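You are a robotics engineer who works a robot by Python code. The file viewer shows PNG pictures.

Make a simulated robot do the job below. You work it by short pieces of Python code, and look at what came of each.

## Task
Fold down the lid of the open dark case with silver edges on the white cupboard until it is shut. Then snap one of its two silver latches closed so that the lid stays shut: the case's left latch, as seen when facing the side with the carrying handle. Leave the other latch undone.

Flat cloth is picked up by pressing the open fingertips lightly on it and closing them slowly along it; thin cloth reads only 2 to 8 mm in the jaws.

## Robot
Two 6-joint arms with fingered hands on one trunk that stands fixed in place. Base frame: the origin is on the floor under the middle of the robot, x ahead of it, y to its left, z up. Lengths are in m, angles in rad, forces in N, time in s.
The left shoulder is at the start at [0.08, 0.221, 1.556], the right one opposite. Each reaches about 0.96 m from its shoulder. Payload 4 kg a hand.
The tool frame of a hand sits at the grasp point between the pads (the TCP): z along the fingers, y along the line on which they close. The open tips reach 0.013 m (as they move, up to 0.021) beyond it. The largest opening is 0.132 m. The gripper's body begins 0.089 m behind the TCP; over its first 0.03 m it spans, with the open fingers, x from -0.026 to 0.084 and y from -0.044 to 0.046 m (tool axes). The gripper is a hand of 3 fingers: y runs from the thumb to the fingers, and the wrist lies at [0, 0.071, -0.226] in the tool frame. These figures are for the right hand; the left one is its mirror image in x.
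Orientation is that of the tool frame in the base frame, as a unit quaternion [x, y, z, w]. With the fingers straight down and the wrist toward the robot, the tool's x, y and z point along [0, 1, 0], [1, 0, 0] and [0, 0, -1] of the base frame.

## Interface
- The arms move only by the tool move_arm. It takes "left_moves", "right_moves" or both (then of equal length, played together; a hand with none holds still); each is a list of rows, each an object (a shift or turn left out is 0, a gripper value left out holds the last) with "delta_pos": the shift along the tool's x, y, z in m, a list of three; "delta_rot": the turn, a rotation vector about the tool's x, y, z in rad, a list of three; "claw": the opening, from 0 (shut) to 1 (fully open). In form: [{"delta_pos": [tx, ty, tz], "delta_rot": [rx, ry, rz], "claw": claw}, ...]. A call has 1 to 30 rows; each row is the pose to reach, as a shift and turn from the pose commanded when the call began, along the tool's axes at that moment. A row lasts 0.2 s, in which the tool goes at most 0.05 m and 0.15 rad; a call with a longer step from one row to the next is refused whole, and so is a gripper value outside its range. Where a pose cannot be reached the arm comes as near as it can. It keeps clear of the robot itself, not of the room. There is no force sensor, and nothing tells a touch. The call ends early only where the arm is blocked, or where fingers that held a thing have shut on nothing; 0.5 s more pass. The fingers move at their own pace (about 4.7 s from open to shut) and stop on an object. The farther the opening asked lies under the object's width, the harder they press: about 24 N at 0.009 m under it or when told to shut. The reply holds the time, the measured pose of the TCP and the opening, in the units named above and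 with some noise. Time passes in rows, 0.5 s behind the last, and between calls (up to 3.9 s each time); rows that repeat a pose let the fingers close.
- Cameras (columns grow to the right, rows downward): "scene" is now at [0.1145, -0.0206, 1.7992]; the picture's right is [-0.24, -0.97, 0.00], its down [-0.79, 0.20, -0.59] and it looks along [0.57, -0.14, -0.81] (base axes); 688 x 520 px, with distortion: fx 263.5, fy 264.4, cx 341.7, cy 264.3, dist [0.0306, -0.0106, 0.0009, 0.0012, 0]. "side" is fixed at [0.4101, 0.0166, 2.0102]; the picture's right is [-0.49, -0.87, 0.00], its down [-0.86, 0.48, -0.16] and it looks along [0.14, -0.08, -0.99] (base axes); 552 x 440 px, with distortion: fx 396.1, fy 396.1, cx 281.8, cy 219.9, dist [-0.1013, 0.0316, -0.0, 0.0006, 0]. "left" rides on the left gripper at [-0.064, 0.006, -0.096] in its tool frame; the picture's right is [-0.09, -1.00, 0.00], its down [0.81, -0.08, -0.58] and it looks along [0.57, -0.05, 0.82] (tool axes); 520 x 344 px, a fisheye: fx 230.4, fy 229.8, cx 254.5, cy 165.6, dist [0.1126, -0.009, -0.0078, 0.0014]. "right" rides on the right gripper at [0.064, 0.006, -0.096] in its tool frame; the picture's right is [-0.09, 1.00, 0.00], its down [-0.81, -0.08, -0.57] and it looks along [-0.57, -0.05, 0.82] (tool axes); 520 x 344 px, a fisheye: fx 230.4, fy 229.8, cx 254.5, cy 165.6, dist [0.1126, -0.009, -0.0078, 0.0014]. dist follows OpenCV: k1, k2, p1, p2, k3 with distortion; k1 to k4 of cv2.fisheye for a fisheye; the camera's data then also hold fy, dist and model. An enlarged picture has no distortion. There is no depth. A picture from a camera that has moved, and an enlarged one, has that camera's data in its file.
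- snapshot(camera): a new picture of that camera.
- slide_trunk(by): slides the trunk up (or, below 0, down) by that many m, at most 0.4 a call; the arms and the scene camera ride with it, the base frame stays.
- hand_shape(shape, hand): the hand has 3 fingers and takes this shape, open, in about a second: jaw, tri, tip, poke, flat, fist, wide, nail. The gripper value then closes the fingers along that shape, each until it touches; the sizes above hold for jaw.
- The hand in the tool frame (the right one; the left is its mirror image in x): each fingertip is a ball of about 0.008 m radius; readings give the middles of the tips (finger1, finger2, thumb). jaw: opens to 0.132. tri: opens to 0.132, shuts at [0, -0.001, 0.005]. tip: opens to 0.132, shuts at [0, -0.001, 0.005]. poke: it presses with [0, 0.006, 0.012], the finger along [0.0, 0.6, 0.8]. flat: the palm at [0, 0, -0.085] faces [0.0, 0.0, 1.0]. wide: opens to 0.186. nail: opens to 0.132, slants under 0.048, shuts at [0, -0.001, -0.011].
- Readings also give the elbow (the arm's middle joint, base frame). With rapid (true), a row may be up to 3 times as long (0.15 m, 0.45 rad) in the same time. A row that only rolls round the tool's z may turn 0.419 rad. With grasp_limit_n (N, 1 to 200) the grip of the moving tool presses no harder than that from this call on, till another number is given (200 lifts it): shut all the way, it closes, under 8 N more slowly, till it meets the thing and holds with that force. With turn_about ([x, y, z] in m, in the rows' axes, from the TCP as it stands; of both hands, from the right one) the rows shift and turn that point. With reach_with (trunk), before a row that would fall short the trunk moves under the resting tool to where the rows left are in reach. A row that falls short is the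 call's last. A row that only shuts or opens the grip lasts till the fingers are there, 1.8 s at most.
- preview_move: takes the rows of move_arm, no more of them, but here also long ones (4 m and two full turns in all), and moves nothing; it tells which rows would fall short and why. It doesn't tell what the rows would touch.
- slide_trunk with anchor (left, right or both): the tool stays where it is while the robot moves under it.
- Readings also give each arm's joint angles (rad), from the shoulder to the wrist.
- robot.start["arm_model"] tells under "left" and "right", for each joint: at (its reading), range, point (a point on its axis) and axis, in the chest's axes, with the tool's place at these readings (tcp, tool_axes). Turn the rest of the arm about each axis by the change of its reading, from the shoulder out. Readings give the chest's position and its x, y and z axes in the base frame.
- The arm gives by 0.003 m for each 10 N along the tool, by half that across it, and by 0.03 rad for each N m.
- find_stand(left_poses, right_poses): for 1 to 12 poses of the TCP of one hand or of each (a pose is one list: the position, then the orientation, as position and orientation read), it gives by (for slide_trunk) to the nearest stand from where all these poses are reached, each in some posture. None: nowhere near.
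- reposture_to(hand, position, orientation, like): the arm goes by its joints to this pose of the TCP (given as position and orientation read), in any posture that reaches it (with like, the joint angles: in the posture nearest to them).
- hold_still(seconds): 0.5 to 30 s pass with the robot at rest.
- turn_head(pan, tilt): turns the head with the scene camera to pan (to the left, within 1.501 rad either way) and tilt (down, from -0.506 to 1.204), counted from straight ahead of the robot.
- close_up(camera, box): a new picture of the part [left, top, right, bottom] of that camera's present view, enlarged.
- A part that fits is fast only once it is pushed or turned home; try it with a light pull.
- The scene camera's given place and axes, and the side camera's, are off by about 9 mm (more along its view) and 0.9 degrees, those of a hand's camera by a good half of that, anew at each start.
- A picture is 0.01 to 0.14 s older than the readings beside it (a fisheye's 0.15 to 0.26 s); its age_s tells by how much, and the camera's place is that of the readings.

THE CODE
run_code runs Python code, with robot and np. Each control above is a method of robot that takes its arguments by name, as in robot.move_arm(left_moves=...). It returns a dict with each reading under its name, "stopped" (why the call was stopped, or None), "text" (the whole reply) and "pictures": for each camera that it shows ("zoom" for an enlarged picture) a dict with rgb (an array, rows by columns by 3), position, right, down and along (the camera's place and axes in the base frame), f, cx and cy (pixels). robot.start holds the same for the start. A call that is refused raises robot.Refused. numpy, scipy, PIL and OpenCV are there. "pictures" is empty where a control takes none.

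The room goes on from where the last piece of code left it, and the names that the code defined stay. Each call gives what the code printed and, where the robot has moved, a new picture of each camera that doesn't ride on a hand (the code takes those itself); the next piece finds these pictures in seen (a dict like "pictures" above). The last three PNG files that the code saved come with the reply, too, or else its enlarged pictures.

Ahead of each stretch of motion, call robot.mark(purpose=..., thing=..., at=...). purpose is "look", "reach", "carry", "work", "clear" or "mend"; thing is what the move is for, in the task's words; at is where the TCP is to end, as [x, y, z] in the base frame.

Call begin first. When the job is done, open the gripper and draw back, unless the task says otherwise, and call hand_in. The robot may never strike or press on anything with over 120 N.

Request:
begin()

```text
The code runs in /workdir/runs/start0.
clock: 0.0
left_position: [0.6004, 0.2202, 0.9412]
left_orientation: [0.708, 0.707, -0.001, -0.001]
left_finger_gap: 0.1319
left_shape: jaw
left_fingertips: [[-0.0119, 0.0745, 0.0056], [0.0117, 0.0737, 0.0052], [-0.0001, -0.0749, 0.0036]]
left_joint angles: [0.0, 0.681, 0.0, 0.646, 0.0, -2.023, 0.0]
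left_elbow: [0.346, 0.2185, 1.2872]
right_position: [0.5697, -0.3996, 0.9419]
right_orientation: [0.707, 0.707, -0.001, -0.002]
right_finger_gap: 0.1316
right_shape: jaw
right_fingertips: [[0.012, 0.0736, 0.0048], [-0.012, 0.0745, 0.0051], [-0.0001, -0.0754, 0.0046]]
right_joint angles: [0.311, 0.651, 0.0, 0.703, -0.218, -2.018, -0.337]
right_elbow: [0.3254, -0.2998, 1.2816]
trunk travel left (down, up): [-0.808, 0.032]
chest position: [0.0049, -0.0011, 1.5557]
chest axes: [[1.0, 0.0, -0.0035], [0.0, 1.0, 0.0005], [0.0035, -0.0005, 1.0]]
head pan, tilt: [-0.246, 0.942]
at 0 s; pictures: scene, side
```

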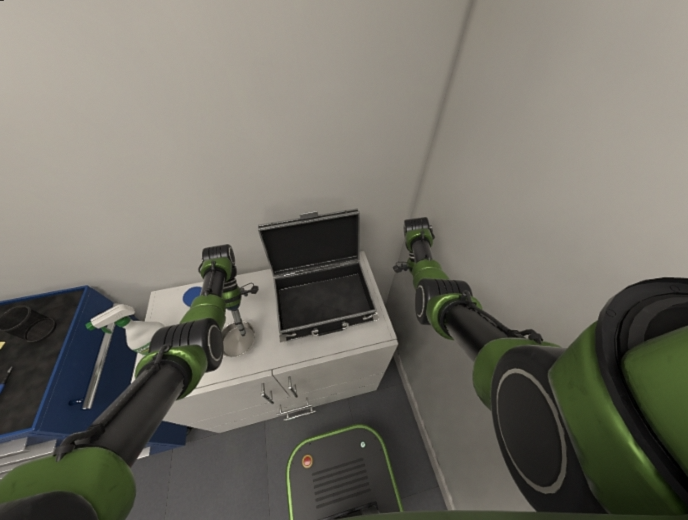

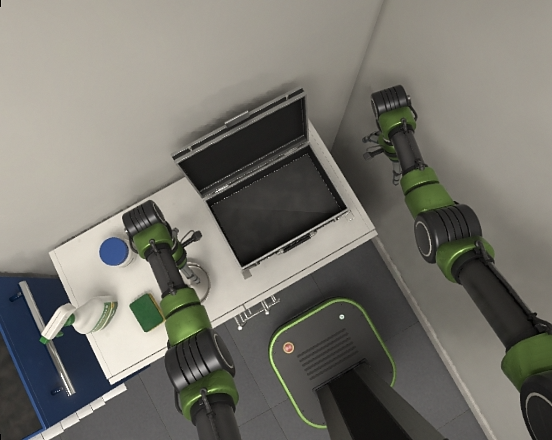

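```python
from PIL import Image
import cv2, json
print(robot.start.keys())
print(robot.start['arm_model'])
P0=robot.start['pictures']
for k,v in P0.items():
    print(k,{a:b for a,b in v.items() if a!='rgb'})
z1=robot.close_up(camera='scene',box=[240,195,400,355])
z2=robot.close_up(camera='side',box=[160,75,380,295])
for z in (z1,z2):
    print({a:(b if a!='rgb' else b.shape) for a,b in z['pictures']['zoom'].items()})
```

```text
dict_keys(['stopped', 'text', 'clock', 'left_position', 'left_orientation', 'left_finger_gap', 'left_shape', 'left_fingertips', 'left_joint angles', 'left_elbow', 'right_position', 'right_orientation', 'right_finger_gap', 'right_shape', 'right_fingertips', 'right_joint angles', 'right_elbow', 'trunk travel left (down, up)', 'chest position', 'chest axes', 'head pan, tilt', 'pictures', 'arm_model'])
{'left': {'at': [0.0, 0.68033, 0.0, 0.6463, 0.0, -2.02301, 0.0], 'range': [[-1.8675, 1.8675], [-1.15192, 2.16421], [0.0, 0.0], [0.03491, 2.56563], [-2.86234, 2.86234], [-2.00713, 2.00713], [-3.00197, 3.00197]], 'point': [[0.0742, 0.2217, 0.1039], [0.0746, 0.2216, 0.0003], [0.1456, 0.2216, -0.0869], [0.3409, 0.2215, -0.2664], [0.4381, 0.2214, -0.3294], [0.664, 0.2214, -0.3848], [0.6193, 0.2214, -0.4386]], 'axis': [[-0.0035, 0.0005, 1.0], [0.0, -1.0, 0.0005], [0.0, 0.0, 0.0], [0.0, -1.0, 0.0005], [-0.9712, 0.0001, 0.2384], [0.0, -1.0, 0.0005], [0.6388, 0.0003, 0.7693]], 'slides': [False, False, False, False, False, False, False], 'tcp': [0.5944, 0.2213, -0.6108], 'tool_axes': [[0.0, 1.0, -0.0005], [1.0, 0.0, 0.0051], [0.0051, -0.0005, -1.0]]}, 'right': {'at': [0.30997, 0.65153, 0.0, 0.70337, -0.21852, -2.01743, -0.33667], 'range': [[-1.8675, 1.8675], [-1.15192, 2.16421], [0.0, 0.0], [0.03491, 2.56563], [-2.86234, 2.86234], [-2.00713, 2.00713], [-3.00197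, 3.00197]], 'point': [[0.0742, -0.22, 0.1041], [0.0746, -0.2201, 0.0005], [0.1398, -0.2409, -0.0887], [0.3208, -0.2988, -0.2738], [0.4151, -0.3289, -0.3339], [0.6316, -0.3983, -0.383], [0.5869, -0.3983, -0.4368]], 'axis': [[0.0035, -0.0005, -1.0], [-0.3051, -0.9523, -0.0006], [0.0, 0.0, 0.0], [-0.3051, -0.9523, -0.0006], [0.931, -0.2981, -0.2108], [-0.2543, -0.9437, 0.2114], [-0.6384, -0.0004, -0.7697]], 'slides': [False, False, False, False, False, False, False], 'tcp': [0.5622, -0.3984, -0.609], 'tool_axes': [[0.0001, 1.0, -0.0005], [1.0, -0.0001, 0.0057], [0.0057, -0.0005, -1.0]]}}
scene {'position': array([ 0.1145, -0.0206,  1.7992]), 'right': array([-2.444e-01, -9.697e-01,  4.000e-04]), 'down': array([-0.7862,  0.1979, -0.5855]), 'along': array([ 0.5676, -0.1434, -0.8107]), 'f': 263.5, 'cx': 341.7, 'cy': 264.3, 'fy': 264.4, 'dist': array([ 0.0306, -0.0106,  0.0009,  0.0012,  0.    ]), 'model': 'radial', 'age_s': 0.131}
right {'position': array([ 0.5747, -0.3355,  1.0379]), 'right': array([ 9.956e-01, -9.360e-02, -9.000e-04]), 'down': array([-0.076 , -0.8142,  0.5755]), 'along': array([-0.0545, -0.573 , -0.8178]), 'f': 230.4, 'cx': 254.5, 'cy': 165.6, 'fy': 229.8, 'dist': array([ 0.1126, -0.009 , -0.0078,  0.0014]), 'model': 'fisheye', 'age_s': 0.226}
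left {'position': array([0.6061, 0.1569, 1.0367]), 'right': array([-0.9956, -0.0938,  0.0012]), 'down': array([-0.076 ,  0.8136,  0.5763]), 'along': array([-0.055 ,  0.5737, -0.8173]), 'f': 230.4, 'cx': 254.5, 'cy': 165.6, 'fy': 229.8, 'dist': array([ 0.1126, -0.009 , -0.0078,  0.0014]), 'model': 'fisheye', 'age_s': 0.19}
side {'position': array([0.4101, 0.0166, 2.0102]), 'right': array([-0.4912, -0.871 ,  0.    ]), 'down': array([-0.8595,  0.4847, -0.1624]), 'along': array([ 0.1414, -0.0798, -0.9867]), 'f': 396.1, 'cx': 281.8, 'cy': 219.9, 'fy': 396.1, 'dist': array([-0.1013,  0.0316, -0.    ,  0.0006,  0.    ]), 'model': 'radial', 'age_s': 0.119}
{'position': array([ 0.1145, -0.0206,  1.7992]), 'right': array([-2.444e-01, -9.697e-01,  4.000e-04]), 'down': array([-0.7862,  0.1979, -0.5855]), 'along': array([ 0.5676, -0.1434, -0.8107]), 'f': 855.2, 'cx': 414.0, 'cy': 223.8, 'age_s': 0.131, 'rgb': (516, 688, 3)}
{'position': array([0.4101, 0.0166, 2.0102]), 'right': array([-0.4912, -0.871 ,  0.    ]), 'down': array([-0.8595,  0.4847, -0.1624]), 'along': array([ 0.1414, -0.0798, -0.9867]), 'f': 781.8, 'cx': 300.3, 'cy': 292.6, 'age_s': 0.119, 'rgb': (443, 552, 3)}
at 0 s; pictures: 002_zoom.png, 003_zoom.png
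```

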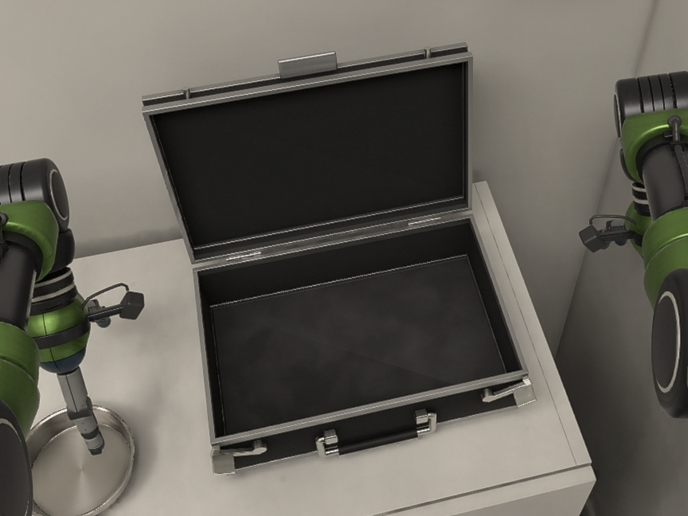

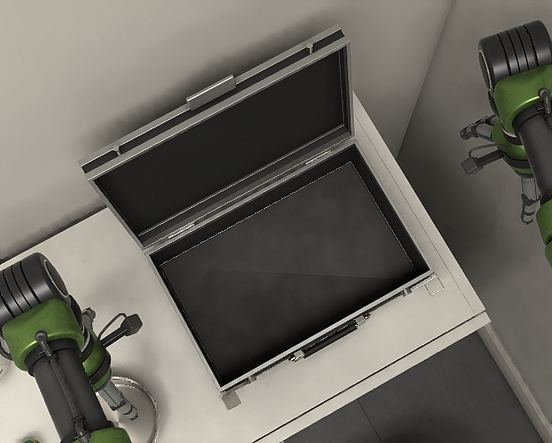

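```python
Z={}
def zoom(cam,box,name,scale=1):
    z=robot.close_up(camera=cam,box=box)['pictures']['zoom']
    Z[name]=z
    im=Image.fromarray(z['rgb'])
    if scale!=1: im=im.resize((im.width*scale,im.height*scale),Image.LANCZOS)
    im.save(name+'.png')
    print(name,z['rgb'].shape,z['f'],z['cx'],z['cy'])
    return z
Z['s0']=z1['pictures']['zoom'];Z['d0']=z2['pictures']['zoom']
zoom('scene',[270,318,318,354],'sL')
zoom('scene',[345,302,393,338],'sR')
zoom('side',[228,250,278,290],'dL')
```

```text
sL (516, 688, 3) 3789.3 1028.4 -765.3
sR (516, 688, 3) 3783.0 -46.8 -537.0
dL (443, 552, 3) 4348.6 593.4 -331.1
at 0 s; pictures: sL.png, sR.png, dL.png
```

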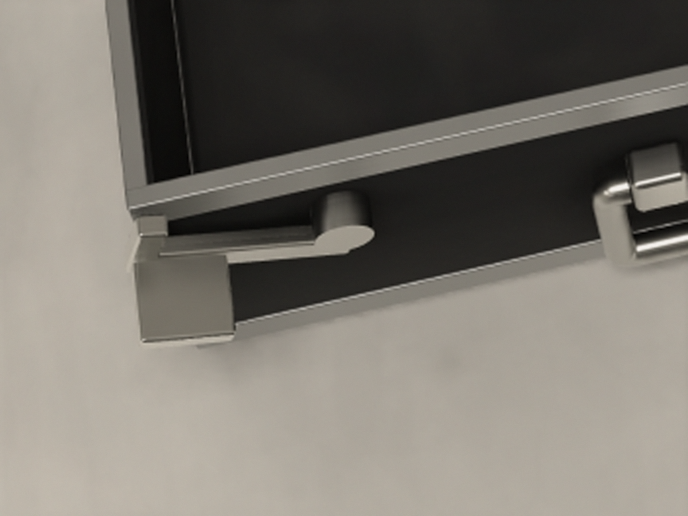

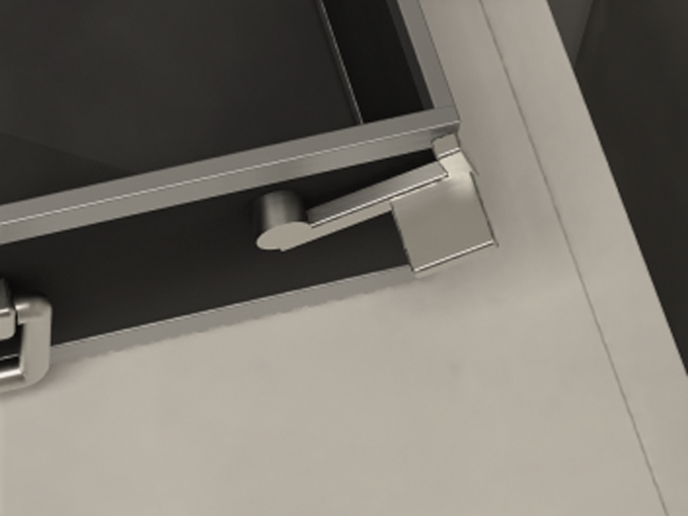

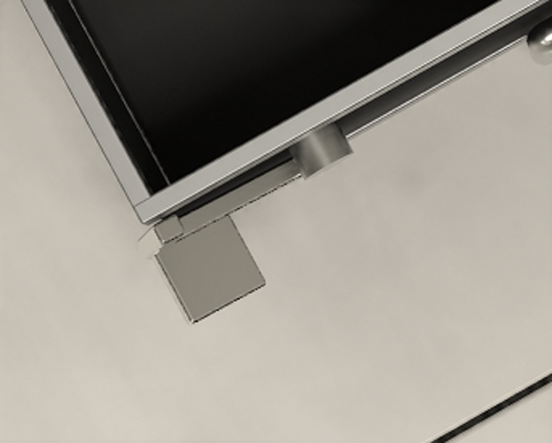

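```python
zoom('scene',[252,208,300,244],'sLidL')
zoom('scene',[292,196,364,250],'sLidR')
zoom('side',[325,200,375,240],'dR')
```

```text
sLidL (516, 688, 3) 3789.3 1287.0 806.1
sLidR (516, 688, 3) 2517.6 474.9 650.9
dR (443, 552, 3) 4334.1 -473.2 220.4
at 0 s; pictures: sLidL.png, sLidR.png, dR.png
```

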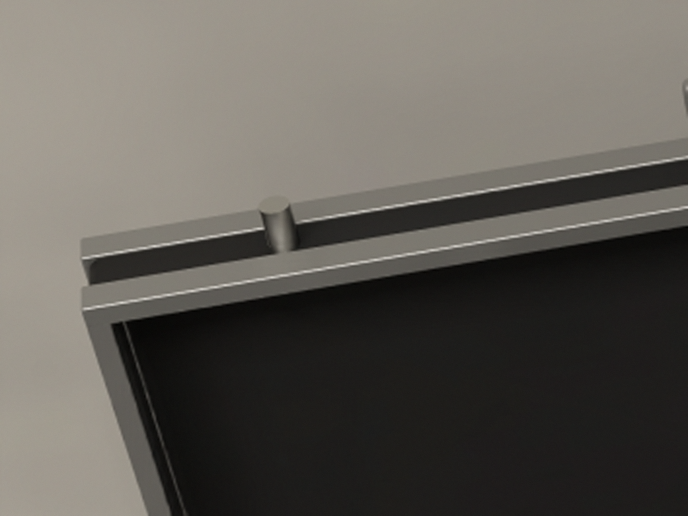

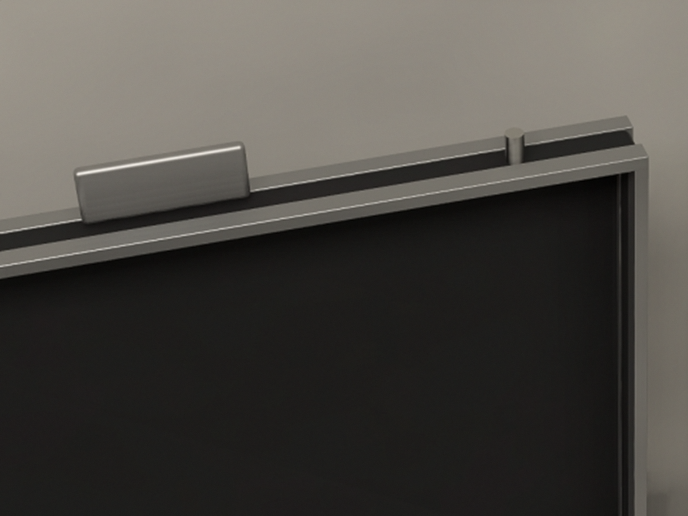

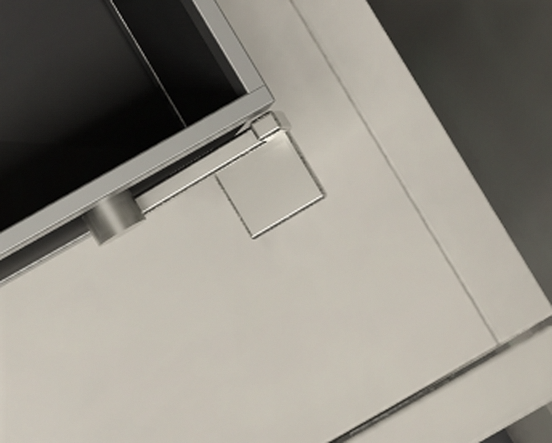

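```python
zoom('side',[165,95,265,175],'dLidL')
for c in ('left','right'):
    p=robot.snapshot(camera=c)['pictures'][c]; Z[c+'0']=p
    Image.fromarray(p['rgb']).resize((1040,688),Image.LANCZOS).save(c+'0.png')
```

```text
dLidL (443, 552, 3) 2132.5 641.7 685.0
at 0 s; pictures: dLidL.png, left0.png, right0.png
```

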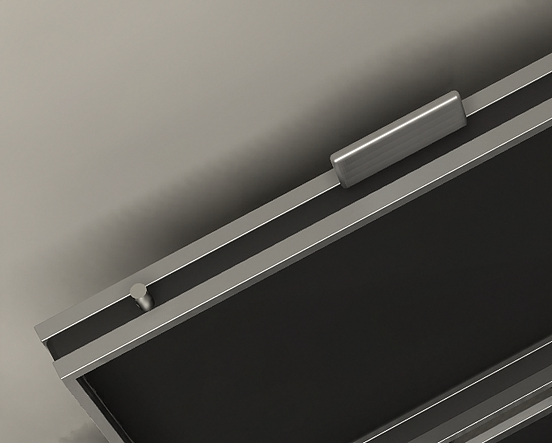

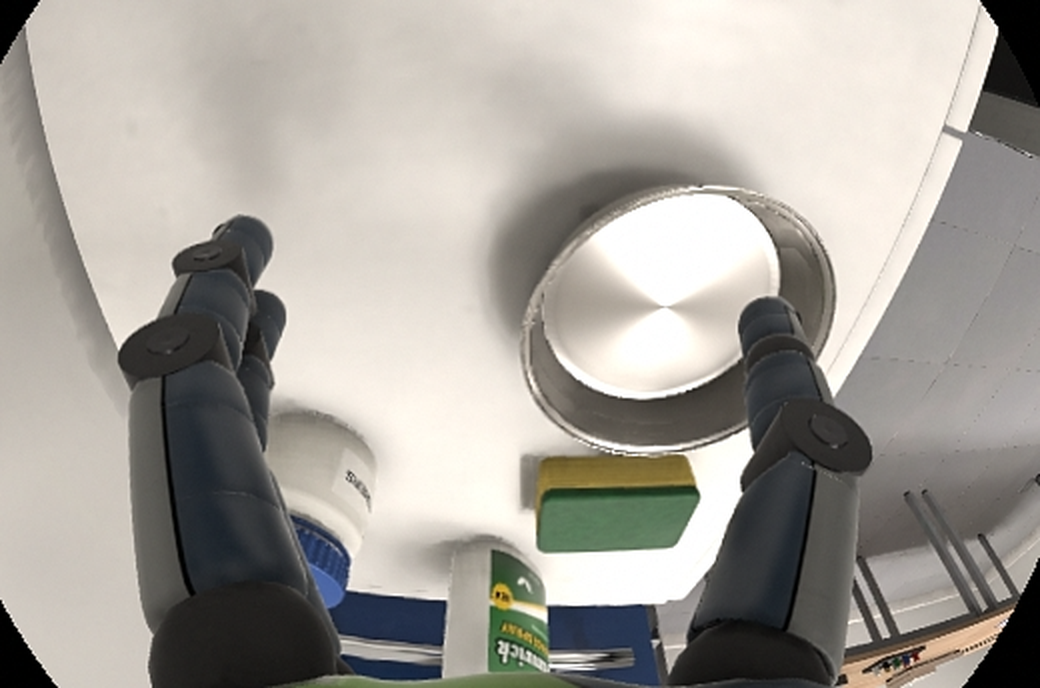

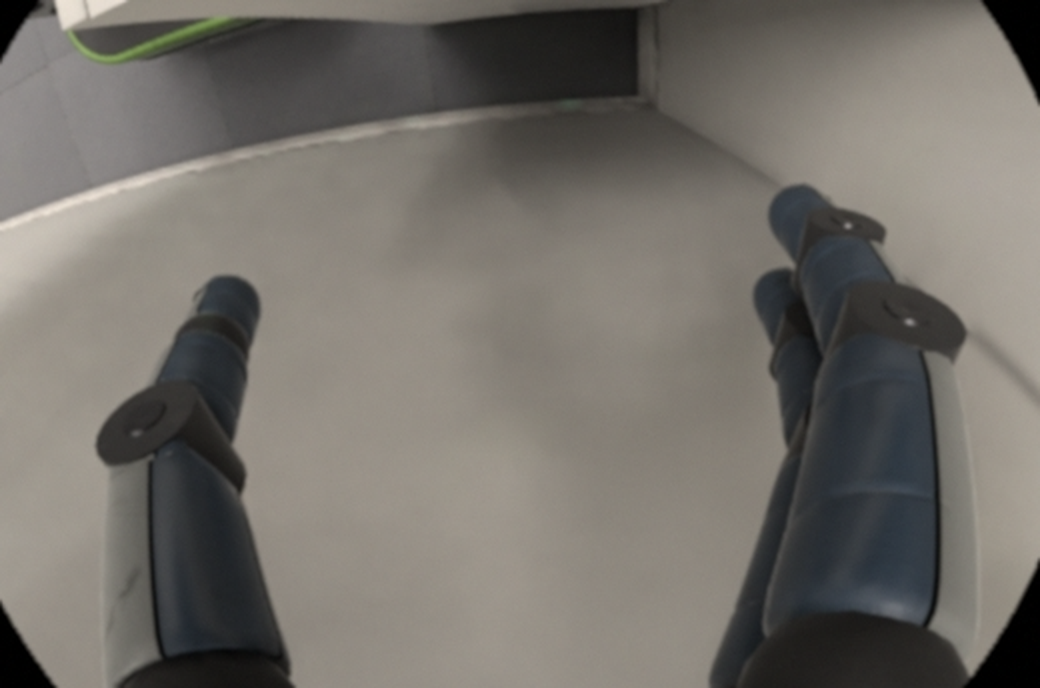

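```python
from scipy.spatial.transform import Rotation as R
from scipy.optimize import least_squares
np.set_printoptions(precision=4,suppress=True,linewidth=160)
def Rcam(p):
    M=np.array([p['right'],p['down'],p['along']]).T
    u,s,vt=np.linalg.svd(M); return u@vt
def nrm(p,uv):
    K=np.array([[p['f'],0,p['cx']],[0,p.get('fy',p['f']),p['cy']],[0,0,1.]])
    pt=np.array([[uv]],float)
    if p.get('model')=='fisheye': x=cv2.fisheye.undistortPoints(pt,K,np.array(p['dist']))[0,0]
    elif p.get('model')=='radial': x=cv2.undistortPoints(pt,K,np.array(p['dist']))[0,0]
    else: x=np.array([(uv[0]-p['cx'])/p['f'],(uv[1]-p['cy'])/p['f']])
    d=np.array([x[0],x[1],1.]); return d/np.linalg.norm(d)
def ray(p,uv): return np.array(p['position']),Rcam(p)@nrm(p,uv)
def tri(rays):
    A=np.zeros((3,3));b=np.zeros(3)
    for o,d in rays:
        M=np.eye(3)-np.outer(d,d);A+=M;b+=M@o
    X=np.linalg.solve(A,b)
    return X,[float(np.round(np.linalg.norm(np.cross(X-o,d)),4)) for o,d in rays]
pts={
'FL':[('sL',(129,210)),('dL',(143,223))],
'FR':[('sR',(458,121)),('dR',(273,102))],
'tabL_out':[('sL',(141,341)),('dL',(195,321))],
'tabL_in':[('sL',(233,333)),('dL',(265,284))],
'tabR_out':[('sR',(493,239)),('dR',(325,195))],
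'tabR_in':[('sR',(415,271)),('dR',(253,238))],
'pinL':[('sLidL',(274,205)),('dLidL',(138,291))],
'lidL_in':[('sLidL',(83,310)),('dLidL',(61,378))],
'lidL_out':[('sLidL',(81,239)),('dLidL',(34,327))],
'lidtabL':[('sLidR',(77,172)),('dLidL',(333,160))],
'lidtabR':[('sLidR',(243,145)),('dLidL',(459,94))],
'BL':[('s0',(193,266)),('d0',(146,254))],
'BR':[('s0',(472,213)),('d0',(356,141))],
'lidR_in':[('sLidR',(648,157)),('d0',(350,40))],
'cupFR':[('s0',(591,464)),('d0',(485,312))],
}
for k,v in pts.items(): print(k,*tri([ray(Z[a],b) for a,b in v]))
zoom('scene',[208,290,288,360],'sH')
zoom('side',[140,215,240,315],'dH')
zoom('side',[345,115,445,195],'dHR')
```

```text
FL [0.4979 0.0989 0.9303] [0.005, 0.005]
FR [ 0.4995 -0.2524  0.9173] [0.0013, 0.0013]
tabL_out [0.4712 0.101  0.916 ] [0.0058, 0.0058]
tabL_in [0.4714 0.0813 0.9066] [0.0051, 0.0051]
tabR_out [ 0.4732 -0.2551  0.9009] [0.0017, 0.0017]
tabR_in [ 0.4731 -0.2351  0.8923] [0.0017, 0.0017]
pinL [0.7729 0.0505 1.1756] [0.0022, 0.0022]
lidL_in [0.7586 0.096  1.1675] [0.0028, 0.0028]
lidL_out [0.7852 0.096  1.1638] [0.0026, 0.0026]
lidtabL [ 0.7806 -0.0461  1.183 ] [0.0011, 0.0011]
lidtabR [ 0.7809 -0.1051  1.182 ] [0.0009, 0.0009]
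BL [0.7137 0.0941 0.95  ] [0.0036, 0.0036]
BR [ 0.7171 -0.2482  0.9364] [0.0003, 0.0003]
lidR_in [ 0.7638 -0.2496  1.1584] [0.0002, 0.0002]
cupFR [ 0.4151 -0.314   0.81  ] [0.0007, 0.0007]
sH (516, 688, 3) 1956.8 1036.0 -188.6
dH (443, 552, 3) 1720.7 680.8 21.6
dHR (443, 552, 3) 2110.0 -337.6 573.9
at 0 s; pictures: sH.png, dH.png, dHR.png
```

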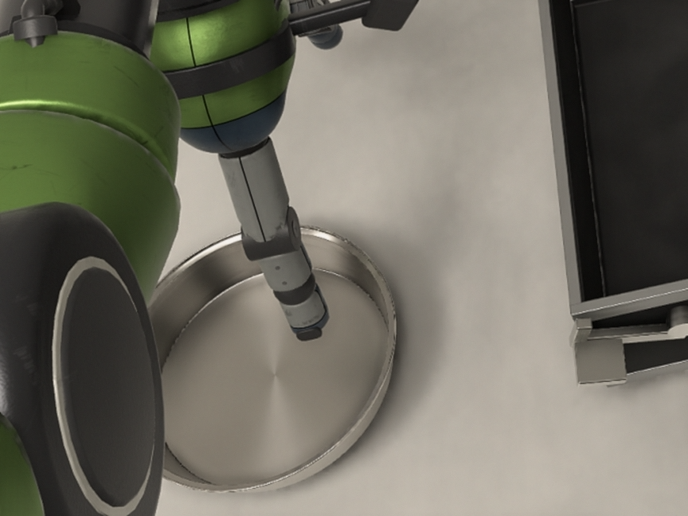

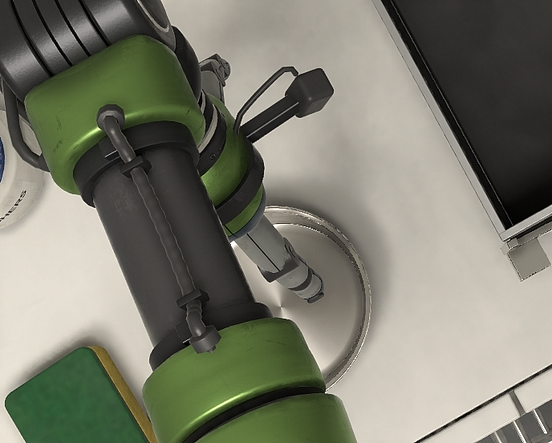

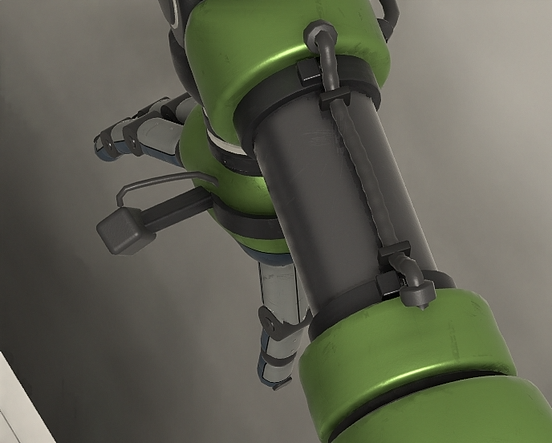

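```python
def proj(p,X,corr=None):
    Rc=Rcam(p);o=np.array(p['position'])
    if corr is not None:
        o=o+Rc@corr[3:6]; Rc=Rc@R.from_rotvec(corr[:3]).as_matrix()
    x=(np.atleast_2d(X)-o)@Rc
    K=np.array([[p['f'],0,p['cx']],[0,p.get('fy',p['f']),p['cy']],[0,0,1.]])
    if p.get('model')=='fisheye': uv=cv2.fisheye.projectPoints(x[None].astype(float),np.zeros(3),np.zeros(3),K,np.array(p['dist']))[0][0]
    elif p.get('model')=='radial': uv=cv2.projectPoints(x.astype(float),np.zeros(3),np.zeros(3),K,np.array(p['dist']))[0][:,0]
    else: uv=np.c_[x[:,0]/x[:,2]*p['f']+p['cx'],x[:,1]/x[:,2]*p['f']+p['cy']]
    return uv if np.ndim(X)>1 else uv[0]
S=robot.start
def pose(S,h): return np.array(S[h+'_position']),R.from_quat(S[h+'_orientation']).as_matrix()
def tips(S,h):
    p,M=pose(S,h); return p+np.array(S[h+'_fingertips'])@M.T
zoom('scene',[380,240,452,294],'sHR')
for h,names in (('left',['sH','dH']),('right',['sHR','dHR'])):
    T=np.vstack([tips(S,h),P0[h]['position']])
    print(h,T)
    for n in names: print(n,proj(Z[n],T).round(1).tolist())
print(proj(Z['left0'],tips(S,'left'))*2, proj(Z['right0'],tips(S,'right'))*2)
zoom('side',[30,200,230,400],'dLeft')
zoom('scene',[120,260,280,420],'sLeft')
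```

```text
sHR (516, 688, 3) 2532.0 -366.4 232.1
left [[0.6749 0.2082 0.9354]
 [0.6741 0.2318 0.9358]
 [0.5255 0.2202 0.9378]
 [0.6061 0.1569 1.0367]]
sH [[322.9, 30.7], [274.6, 41.7], [306.8, 310.6], [379.3, 24.8]]
dH [[208.8, 84.9], [175.6, 104.2], [300.2, 304.0], [296.0, 123.1]]
right [[ 0.6433 -0.3876  0.9368]
 [ 0.6442 -0.4116  0.9365]
 [ 0.4943 -0.3997  0.9376]
 [ 0.5747 -0.3355  1.0379]]
sHR [[178.3, 272.0], [231.4, 259.2], [351.1, 574.1], [161.5, 291.3]]
dHR [[108.1, 157.3], [145.5, 135.0], [276.6, 382.8], [133.8, 251.9]]
[[226.3465 247.1763]
 [246.4928 322.8713]
 [769.8032 333.4624]] [[790.584  250.7398]
 [774.1343 325.3015]
 [251.814  333.5094]]
dLeft (443, 552, 3) 829.9 609.7 43.4
sLeft (516, 688, 3) 861.4 801.6 14.2
at 0 s; pictures: sHR.png, dLeft.png, sLeft.png
```

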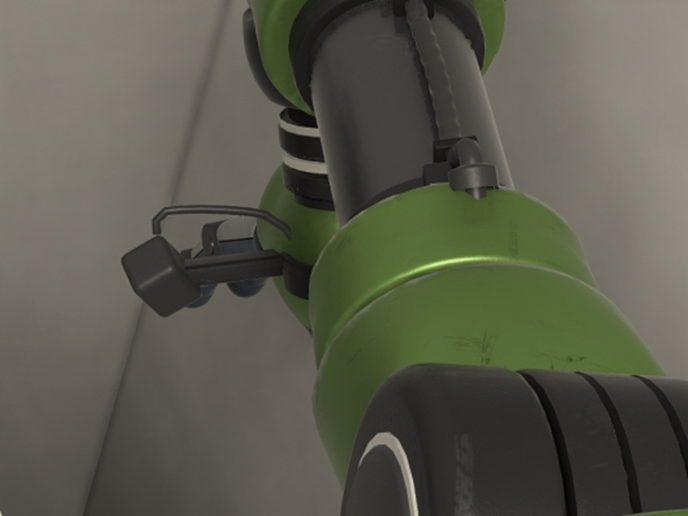

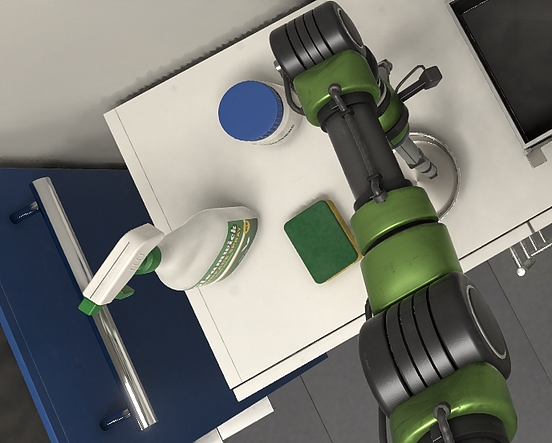

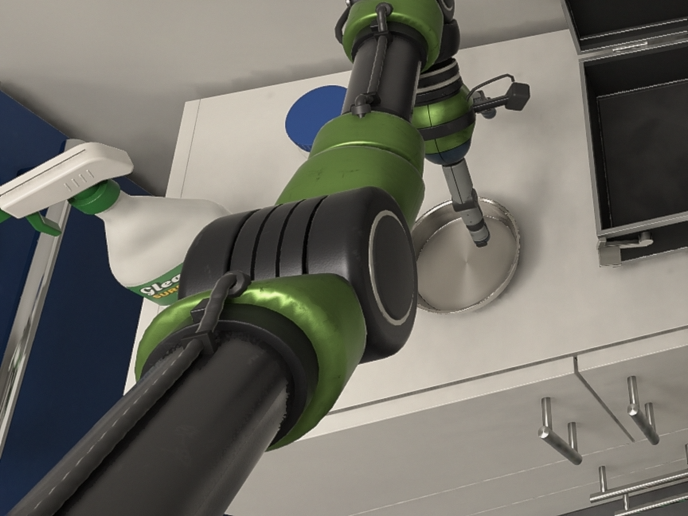

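```python
from PIL import ImageDraw
def zoom_at(cam,X,w,name,P=None):
    p=(P or P0)[cam]
    uv=proj(p,X); h=w*p['rgb'].shape[0]/p['rgb'].shape[1]
    z=robot.close_up(camera=cam,box=[float(uv[0]-w/2),float(uv[1]-h/2),float(uv[0]+w/2),float(uv[1]+h/2)])['pictures']['zoom']
    Z[name]=z; return z
def crop(name,uv,r=40,s=4,marks=(),gamma=0.8):
    rgb=Z[name]['rgb']; rgb=(255*(rgb/255.)**gamma).astype(np.uint8)
    x0,y0=int(round(uv[0]/10)*10)-r,int(round(uv[1]/10)*10)-r
    im=Image.fromarray(rgb).crop((x0,y0,x0+2*r,y0+2*r)).resize((2*r*s,2*r*s),Image.BICUBIC)
    d=ImageDraw.Draw(im)
    for i in range(0,2*r,10):
        q=(i+.5)*s
        d.line([(q,0),(q,6)],fill='yellow'); d.text((q+1,6),str(x0+i),fill='yellow')
        if i: d.line([(0,q),(6,q)],fill='yellow'); d.text((8,q-5),str(y0+i),fill='yellow')
    for m in marks:
        a,b=(m[0]-x0+.5)*s,(m[1]-y0+.5)*s
        d.line([(a-3,b),(a+3,b)],fill='red');d.line([(a,b-3),(a,b+3)],fill='red')
        if len(m)>2: d.ellipse([a-m[2]*s,b-m[2]*s,a+m[2]*s,b+m[2]*s],outline='red')
    d.text((2*r*s-60,2*r*s-14),name,fill='cyan')
    return im
def sheet(ims,fn,n=3):
    w,h=ims[0].size; o=Image.new('RGB',(w*n,h*((len(ims)+n-1)//n)))
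    for i,im in enumerate(ims): o.paste(im,(w*(i%n),h*(i//n)))
    o.save(fn)
TL,TR=tips(S,'left'),tips(S,'right')
known=[('sH',(326,34),TL[0]),('sH',(310,318),TL[2]),('dH',(311,289),TL[2]),('dH',(218,69),TL[0]),('sHR',(195,288),TR[0]),('sHR',(246,277),TR[1]),('dHR',(108,148),TR[0]),('dHR',(274,375),TR[2])]
def rad(n,X,r=0.008): return r*Z[n]['f']/((X-Z[n]['position'])@Z[n]['along'])
sheet([crop(n,uv,marks=[(*uv,rad(n,X))]) for n,uv,X in known],'k.png')
```

```text
at 0 s; pictures: k.png
```

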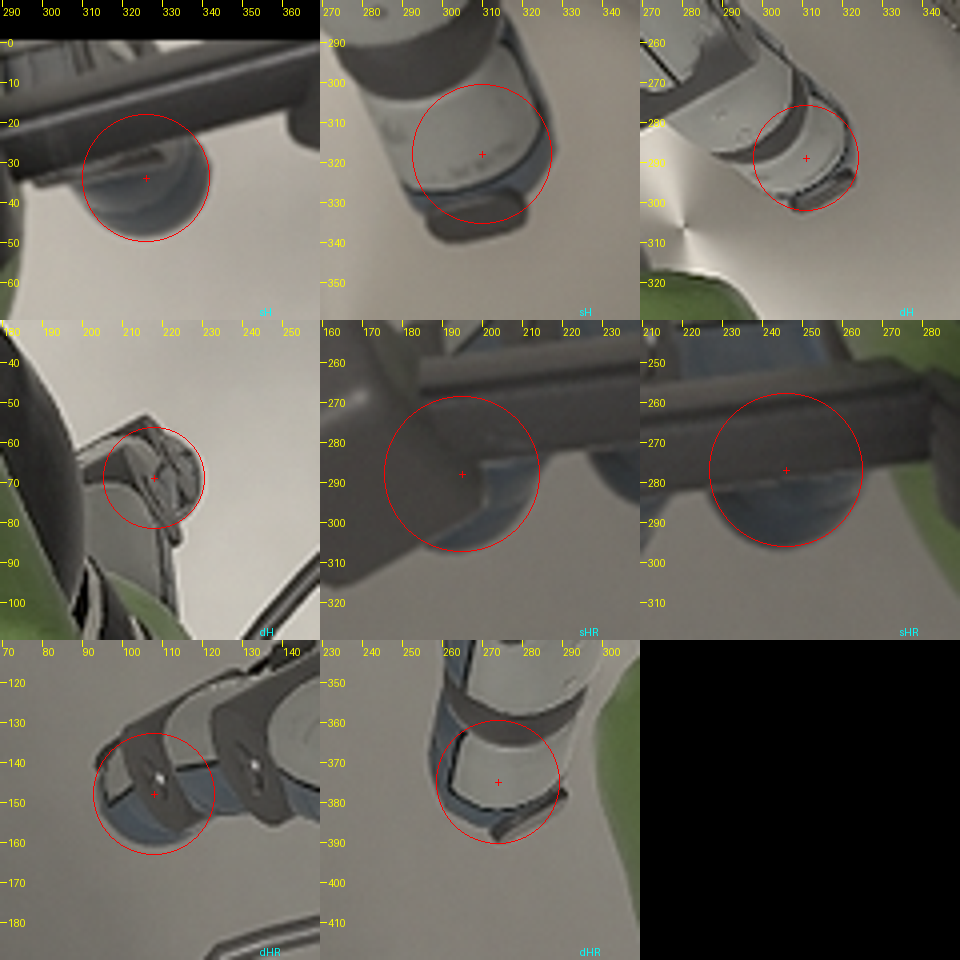

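```python
zoom('scene',[262,262,310,298],'sBL');zoom('scene',[330,246,378,282],'sBR')
zoom('side',[185,175,235,215],'dBL');zoom('side',[285,112,335,152],'dBR')
zoom('side',[275,76,325,116],'dLidR')
zoom('scene',[370,322,418,358],'sCup');zoom('side',[350,210,400,250],'dCup')
def full(n,g=0.7):
    im=Image.fromarray((255*(Z[n]['rgb']/255.)**g).astype(np.uint8)); o=Image.new('RGB',(700,520)); o.paste(im,(0,0)); return o
sheet([full('sBL'),full('dBL')],'a.png',2);sheet([full('sBR'),full('dBR')],'b.png',2);sheet([full('sCup'),full('dCup'),full('dLidR')],'c.png',2)
```

```text
sBL (516, 688, 3) 3783.0 1142.3 33.7
sBR (516, 688, 3) 3776.5 167.8 262.0
dBL (443, 552, 3) 4311.5 1061.8 494.5
dBR (443, 552, 3) 4301.7 -32.9 1182.5
dLidR (443, 552, 3) 4246.8 78.4 1565.1
sCup (516, 688, 3) 3795.8 -405.7 -823.3
dCup (443, 552, 3) 4296.7 -741.8 110.8
at 0 s; pictures: a.png, b.png, c.png
```

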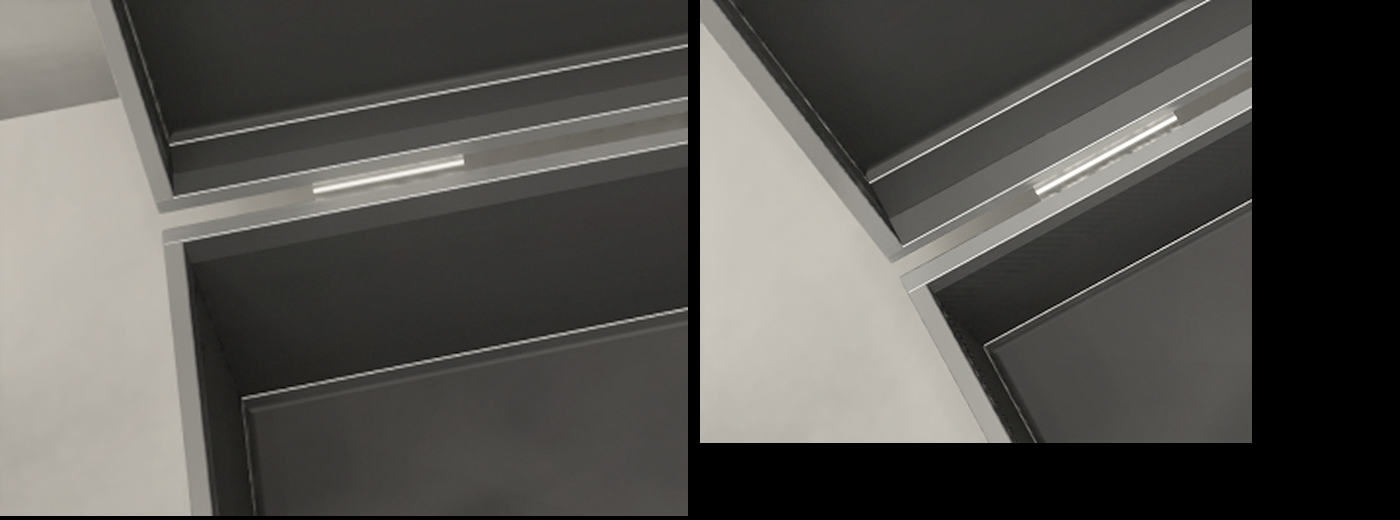

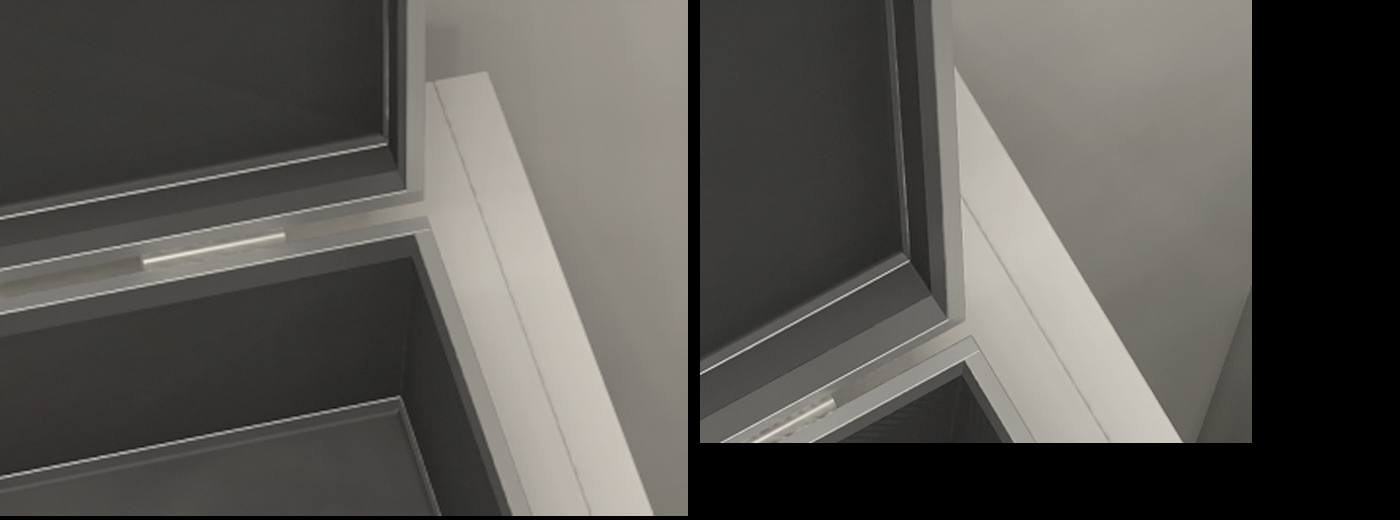

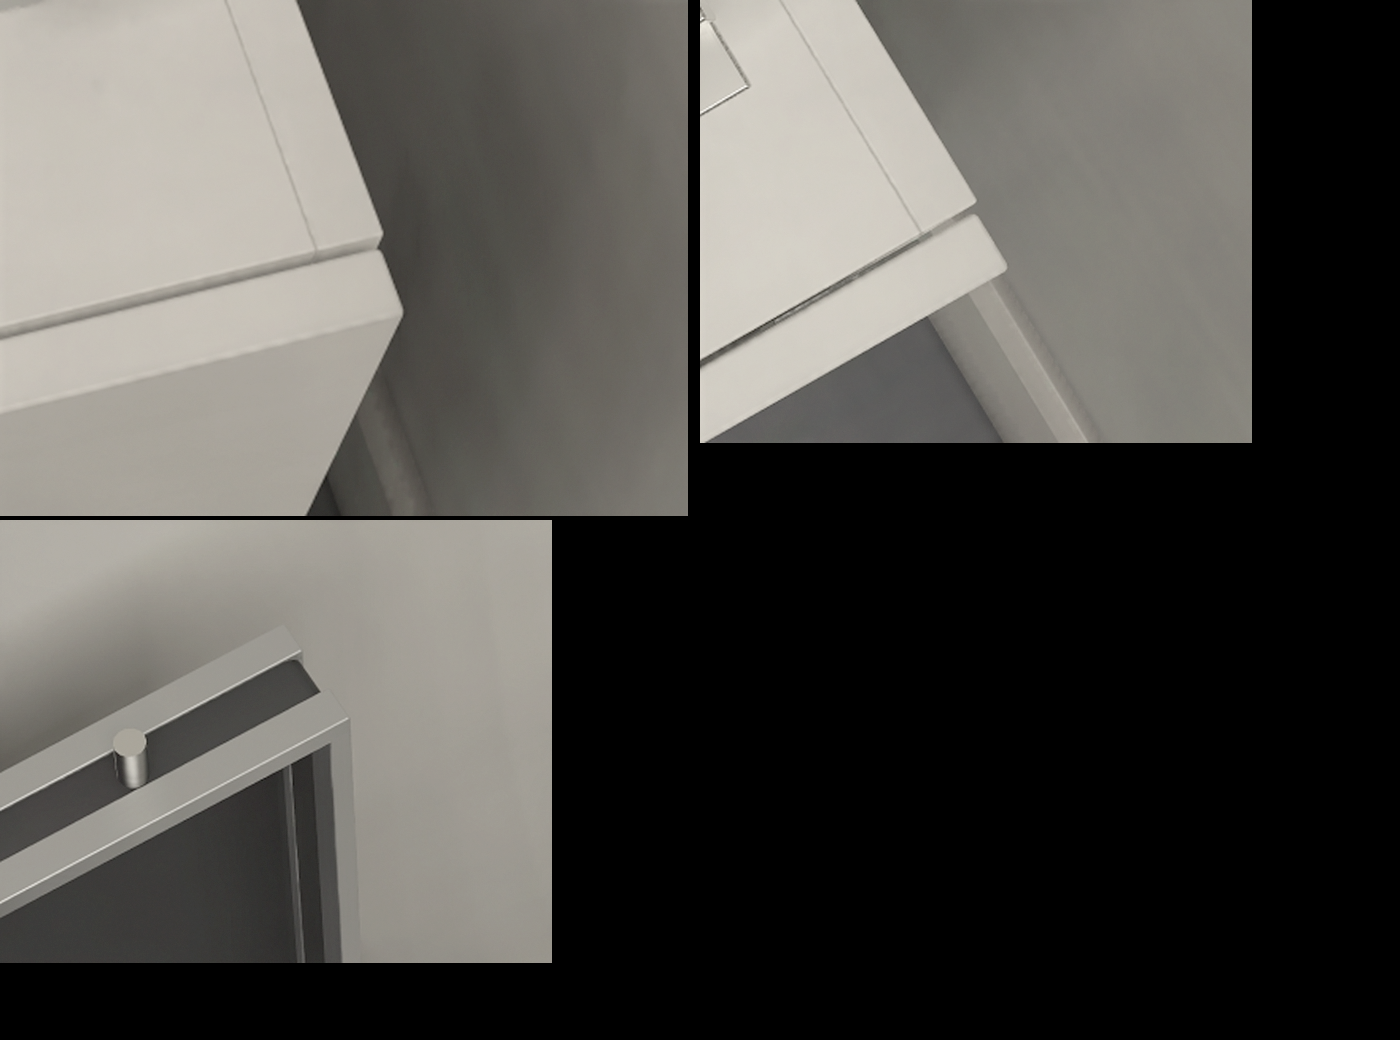

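```python
pts.update({
'BL':[('sBL',(163,230)),('dBL',(200,277))],
'BR':[('sBR',(425,216)),('dBR',(271,336))],
'lidBL':[('sBL',(159,213)),('dBL',(192,262))],
'lidBR':[('sBR',(423,199)),('dBR',(265,320))],
'floorBL':[('sBL',(242,399)),('dBL',(284,348))],
'floorBR':[('sBR',(400,398))],
'lidR_in':[('sLidR',(648,157)),('dLidR',(349,198))],
'lidR_out':[('sLidR',(627,116)),('dLidR',(284,105))],
'pinR':[('sLidR',(514,133)),('dLidR',(130,223))],
'cupFR':[('sCup',(383,234)),('dCup',(276,201))],
'cupBR':[('sBR',(486,71))],
'cupBL':[('sLeft',(185,101)),('dLeft',(104,114))],
'cupFL':[('dLeft',(232,389))],
'hingeL0':[('sBL',(313,191)),('dBL',(335,192))],
'hingeL1':[('sBL',(464,161)),('dBL',(477,118))],
'hingeR1':[('sBR',(285,237)),('dBR',(133,403))],
'pan':[('sH',(276,373)),('dH',(281,306)),('left0',(332.3,153.3))],
'pivL':[('sL',(344,237)),('dL',(329,167))],
'pivR':[('sR',(284,236)),('dR',(123,231))],
'hooktipL':[('sL',(152,225)),('dL',(169,228))],
'hooktipR':[('sR',(447,144)),('dR',(266,124))],
})
known=[('sH',(326,33),TL[0]),('sH',(310,318),TL[2]),('dH',(310,289),TL[2]),('sHR',(195,288),TR[0]),('sHR',(245.5,277),TR[1]),('dHR',(109,146),TR[0]),('dHR',(273,373),TR[2])]
def camof(n): return 'scene' if n[0]=='s' else 'side' if n[0]=='d' else 'left' if n[0]=='l' else 'right'
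cams=['scene','side','left','right']
names=list(pts)
X0=[]
for k in names:
    if len(pts[k])>1: X0.append(tri([ray(Z[a],b) for a,b in pts[k]])[0])
    else:
        o,d=ray(Z[pts[k][0][0]],pts[k][0][1]); X0.append(o+d*(0.83-o[2])/d[2])
levels=[['FL','FR','BL','BR'],['cupFR','cupBR','cupBL','cupFL'],['lidL_in','lidR_in'],['lidL_out','lidR_out'],['pinL','pinR'],['floorBL','floorBR'],['lidBL','lidBR']]
def res(x):
    C={c:x[6*i:6*i+6] for i,c in enumerate(cams)}
    X=dict(zip(names,x[24:].reshape(-1,3)))
    r=[]
    for c in cams:
        s=1 if c in('scene','side') else .55
        r+=list(C[c]/(s*np.array([.009,.009,.009,.005,.005,.008])))
    for k in names:
        for n,uv in pts[k]:
            sg=max(1.0,Z[n]['f']*0.0004)
            if k[:3] in('piv','hin','hoo') or k[:6]=='lidtab': sg*=3
            r+=list((proj(Z[n],X[k],C[camof(n)])-uv)/sg)
    for n,uv,Xk in known: r+=list((proj(Z[n],Xk,C[camof(n)])-uv)/(Z[n]['f']*0.0012))
    for L in levels:
        zs=np.array([X[k][2] for k in L]); r+=list((zs-zs.mean())/0.0005)
    r+=list((X['FL']-X['FR']-X['BL']+X['BR'])/0.0005)
    r+=list((X['FL']-X['FR']-X['lidL_in']+X['lidR_in'])/0.0005)
    r+=list((X['cupFL']-X['cupFR']-X['cupBL']+X['cupBR'])/0.001)
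    r.append((np.linalg.norm(X['FL']-X['BL'])-np.linalg.norm(X['lidL_in']-X['lidBL']))/0.0005)
    return np.array(r)
sol=least_squares(res,np.r_[np.zeros(24),np.ravel(X0)],loss='soft_l1',x_scale=0.01)
C={c:sol.x[6*i:6*i+6] for i,c in enumerate(cams)}; X=dict(zip(names,sol.x[24:].reshape(-1,3)))
cov=np.linalg.inv(sol.jac.T@sol.jac); sd=np.sqrt(np.diag(cov))[24:].reshape(-1,3)
print(sol.cost,C)
for k,s in zip(names,sd): print(k,X[k],s,[ (proj(Z[n],X[k],C[camof(n)])-uv).round(1).tolist() for n,uv in pts[k]])
for n,uv,Xk in known: print(n,(proj(Z[n],Xk,C[camof(n)])-uv))
```

```text
9.28819853179063 {'scene': array([ 0.0032, -0.0054, -0.0078,  0.0011, -0.0017,  0.0055]), 'side': array([-0.0051, -0.0008, -0.0004, -0.0021,  0.0022, -0.0133]), 'left': array([-0.0004, -0.0008,  0.0001, -0.0013,  0.0007,  0.0012]), 'right': array([ 0., -0., -0., -0.,  0.,  0.])}
FL [0.4908 0.1005 0.9549] [0.0011 0.0008 0.0028] [[-0.1, -0.1], [-0.2, -0.1]]
FR [ 0.4906 -0.2401  0.955 ] [0.0011 0.0011 0.0028] [[0.2, 1.0], [-0.2, -0.9]]
tabL_out [0.4644 0.1024 0.9417] [0.0013 0.001  0.0037] [[1.9, -0.4], [-2.4, 1.6]]
tabL_in [0.4643 0.0829 0.9343] [0.0011 0.0008 0.0032] [[0.3, -0.1], [-0.3, 0.3]]
tabR_out [ 0.4644 -0.2419  0.9426] [0.0011 0.0012 0.0033] [[0.6, -0.2], [-0.8, 0.4]]
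tabR_in [ 0.4643 -0.2227  0.934 ] [0.0011 0.0011 0.0033] [[-0.4, 0.1], [0.5, -0.3]]
pinL [0.7689 0.0552 1.1826] [0.002  0.0009 0.0024] [[-0.4, -0.0], [0.3, -0.1]]
lidL_in [0.7546 0.1004 1.1744] [0.0019 0.0009 0.0023] [[0.1, -0.4], [0.3, 0.3]]
lidL_out [0.7818 0.1006 1.1698] [0.0021 0.0009 0.0024] [[-0.2, 0.1], [0.1, -0.1]]
lidtabL [ 0.7757 -0.041   1.1916] [0.0031 0.0012 0.0038] [[-0.7, 0.2], [0.7, -0.5]]
lidtabR [ 0.7754 -0.0993  1.1918] [0.0031 0.0013 0.0038] [[0.3, -0.1], [-0.3, 0.2]]
BL [0.7114 0.1002 0.9548] [0.0017 0.0008 0.0028] [[-0.5, -0.5], [0.5, 0.5]]
BR [ 0.7112 -0.2403  0.9549] [0.0017 0.001  0.0028] [[0.2, 0.2], [-0.1, -0.3]]
lidR_in [ 0.7544 -0.2404  1.1745] [0.0019 0.0011 0.0023] [[-0.0, -0.1], [-0.4, 0.1]]
cupFR [ 0.4109 -0.2999  0.8595] [0.0011 0.0014 0.0037] [[-0.2, 0.0], [0.4, 0.2]]
lidBL [0.7151 0.1002 0.9574] [0.0017 0.0008 0.0028] [[0.4, -0.4], [-0.3, 0.6]]
lidBR [ 0.7151 -0.2405  0.9575] [0.0017 0.001  0.0029] [[-0.2, 0.6], [0.1, -0.7]]
floorBL [0.7061 0.0954 0.8735] [0.0019 0.0008 0.0036] [[-0.4, 0.1], [0.5, -0.4]]
floorBR [ 0.7061 -0.2358  0.8735] [0.0021 0.0012 0.0036] [[0.0, 0.0]]
lidR_out [ 0.7816 -0.2404  1.1698] [0.0021 0.0012 0.0024] [[-0.2, 0.0], [0.3, -0.1]]
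pinR [ 0.7688 -0.1948  1.1827] [0.002  0.0011 0.0024] [[0.2, 0.0], [-0.3, 0.0]]
cupBR [ 0.8295 -0.2996  0.8594] [0.0027 0.0015 0.0037] [[-0.0, -0.3]]
cupBL [0.8297 0.5974 0.8595] [0.0028 0.0028 0.0037] [[0.5, 0.5], [-0.4, 0.3]]
cupFL [0.4107 0.5972 0.8595] [0.0019 0.0028 0.0037] [[-0.2, -0.4]]
hingeL0 [0.7143 0.0601 0.9548] [0.0029 0.0011 0.0054] [[-0.1, 0.0], [0.1, -0.1]]
hingeL1 [0.713  0.0196 0.9568] [0.0029 0.0011 0.0054] [[-0.2, 0.1], [0.2, -0.1]]
hingeR1 [ 0.7127 -0.2001  0.9558] [0.003  0.0016 0.0056] [[-0.9, 0.3], [1.0, -0.5]]
pan [0.5313 0.254  0.8728] [0.0013 0.0012 0.0033] [[-0.2, 0.0], [0.4, -0.1], [-0.1, 0.1]]
pivL [0.4819 0.055  0.9328] [0.0018 0.0011 0.0056] [[-0.1, 0.0], [0.2, -0.1]]
pivR [ 0.4824 -0.1953  0.9299] [0.0019 0.0016 0.0058] [[0.5, -0.2], [-0.6, 0.4]]
hooktipL [0.4866 0.0958 0.9531] [0.0019 0.0012 0.0054] [[0.5, -0.2], [-0.5, 0.5]]
hooktipR [ 0.4866 -0.2361  0.9528] [0.0019 0.0018 0.0056] [[-0.1, 0.0], [0.1, -0.0]]
sH [0.609  2.6158]
sH [-2.6824 -0.6899]
dH [-0.0783 -1.262 ]
sHR [-2.6028  0.7088]
sHR [ 0.4852 -0.7348]
dHR [0.1042 1.015 ]
dHR [ 2.4332 -2.7313]
at 0 s; pictures: none, as the robot has not moved
```

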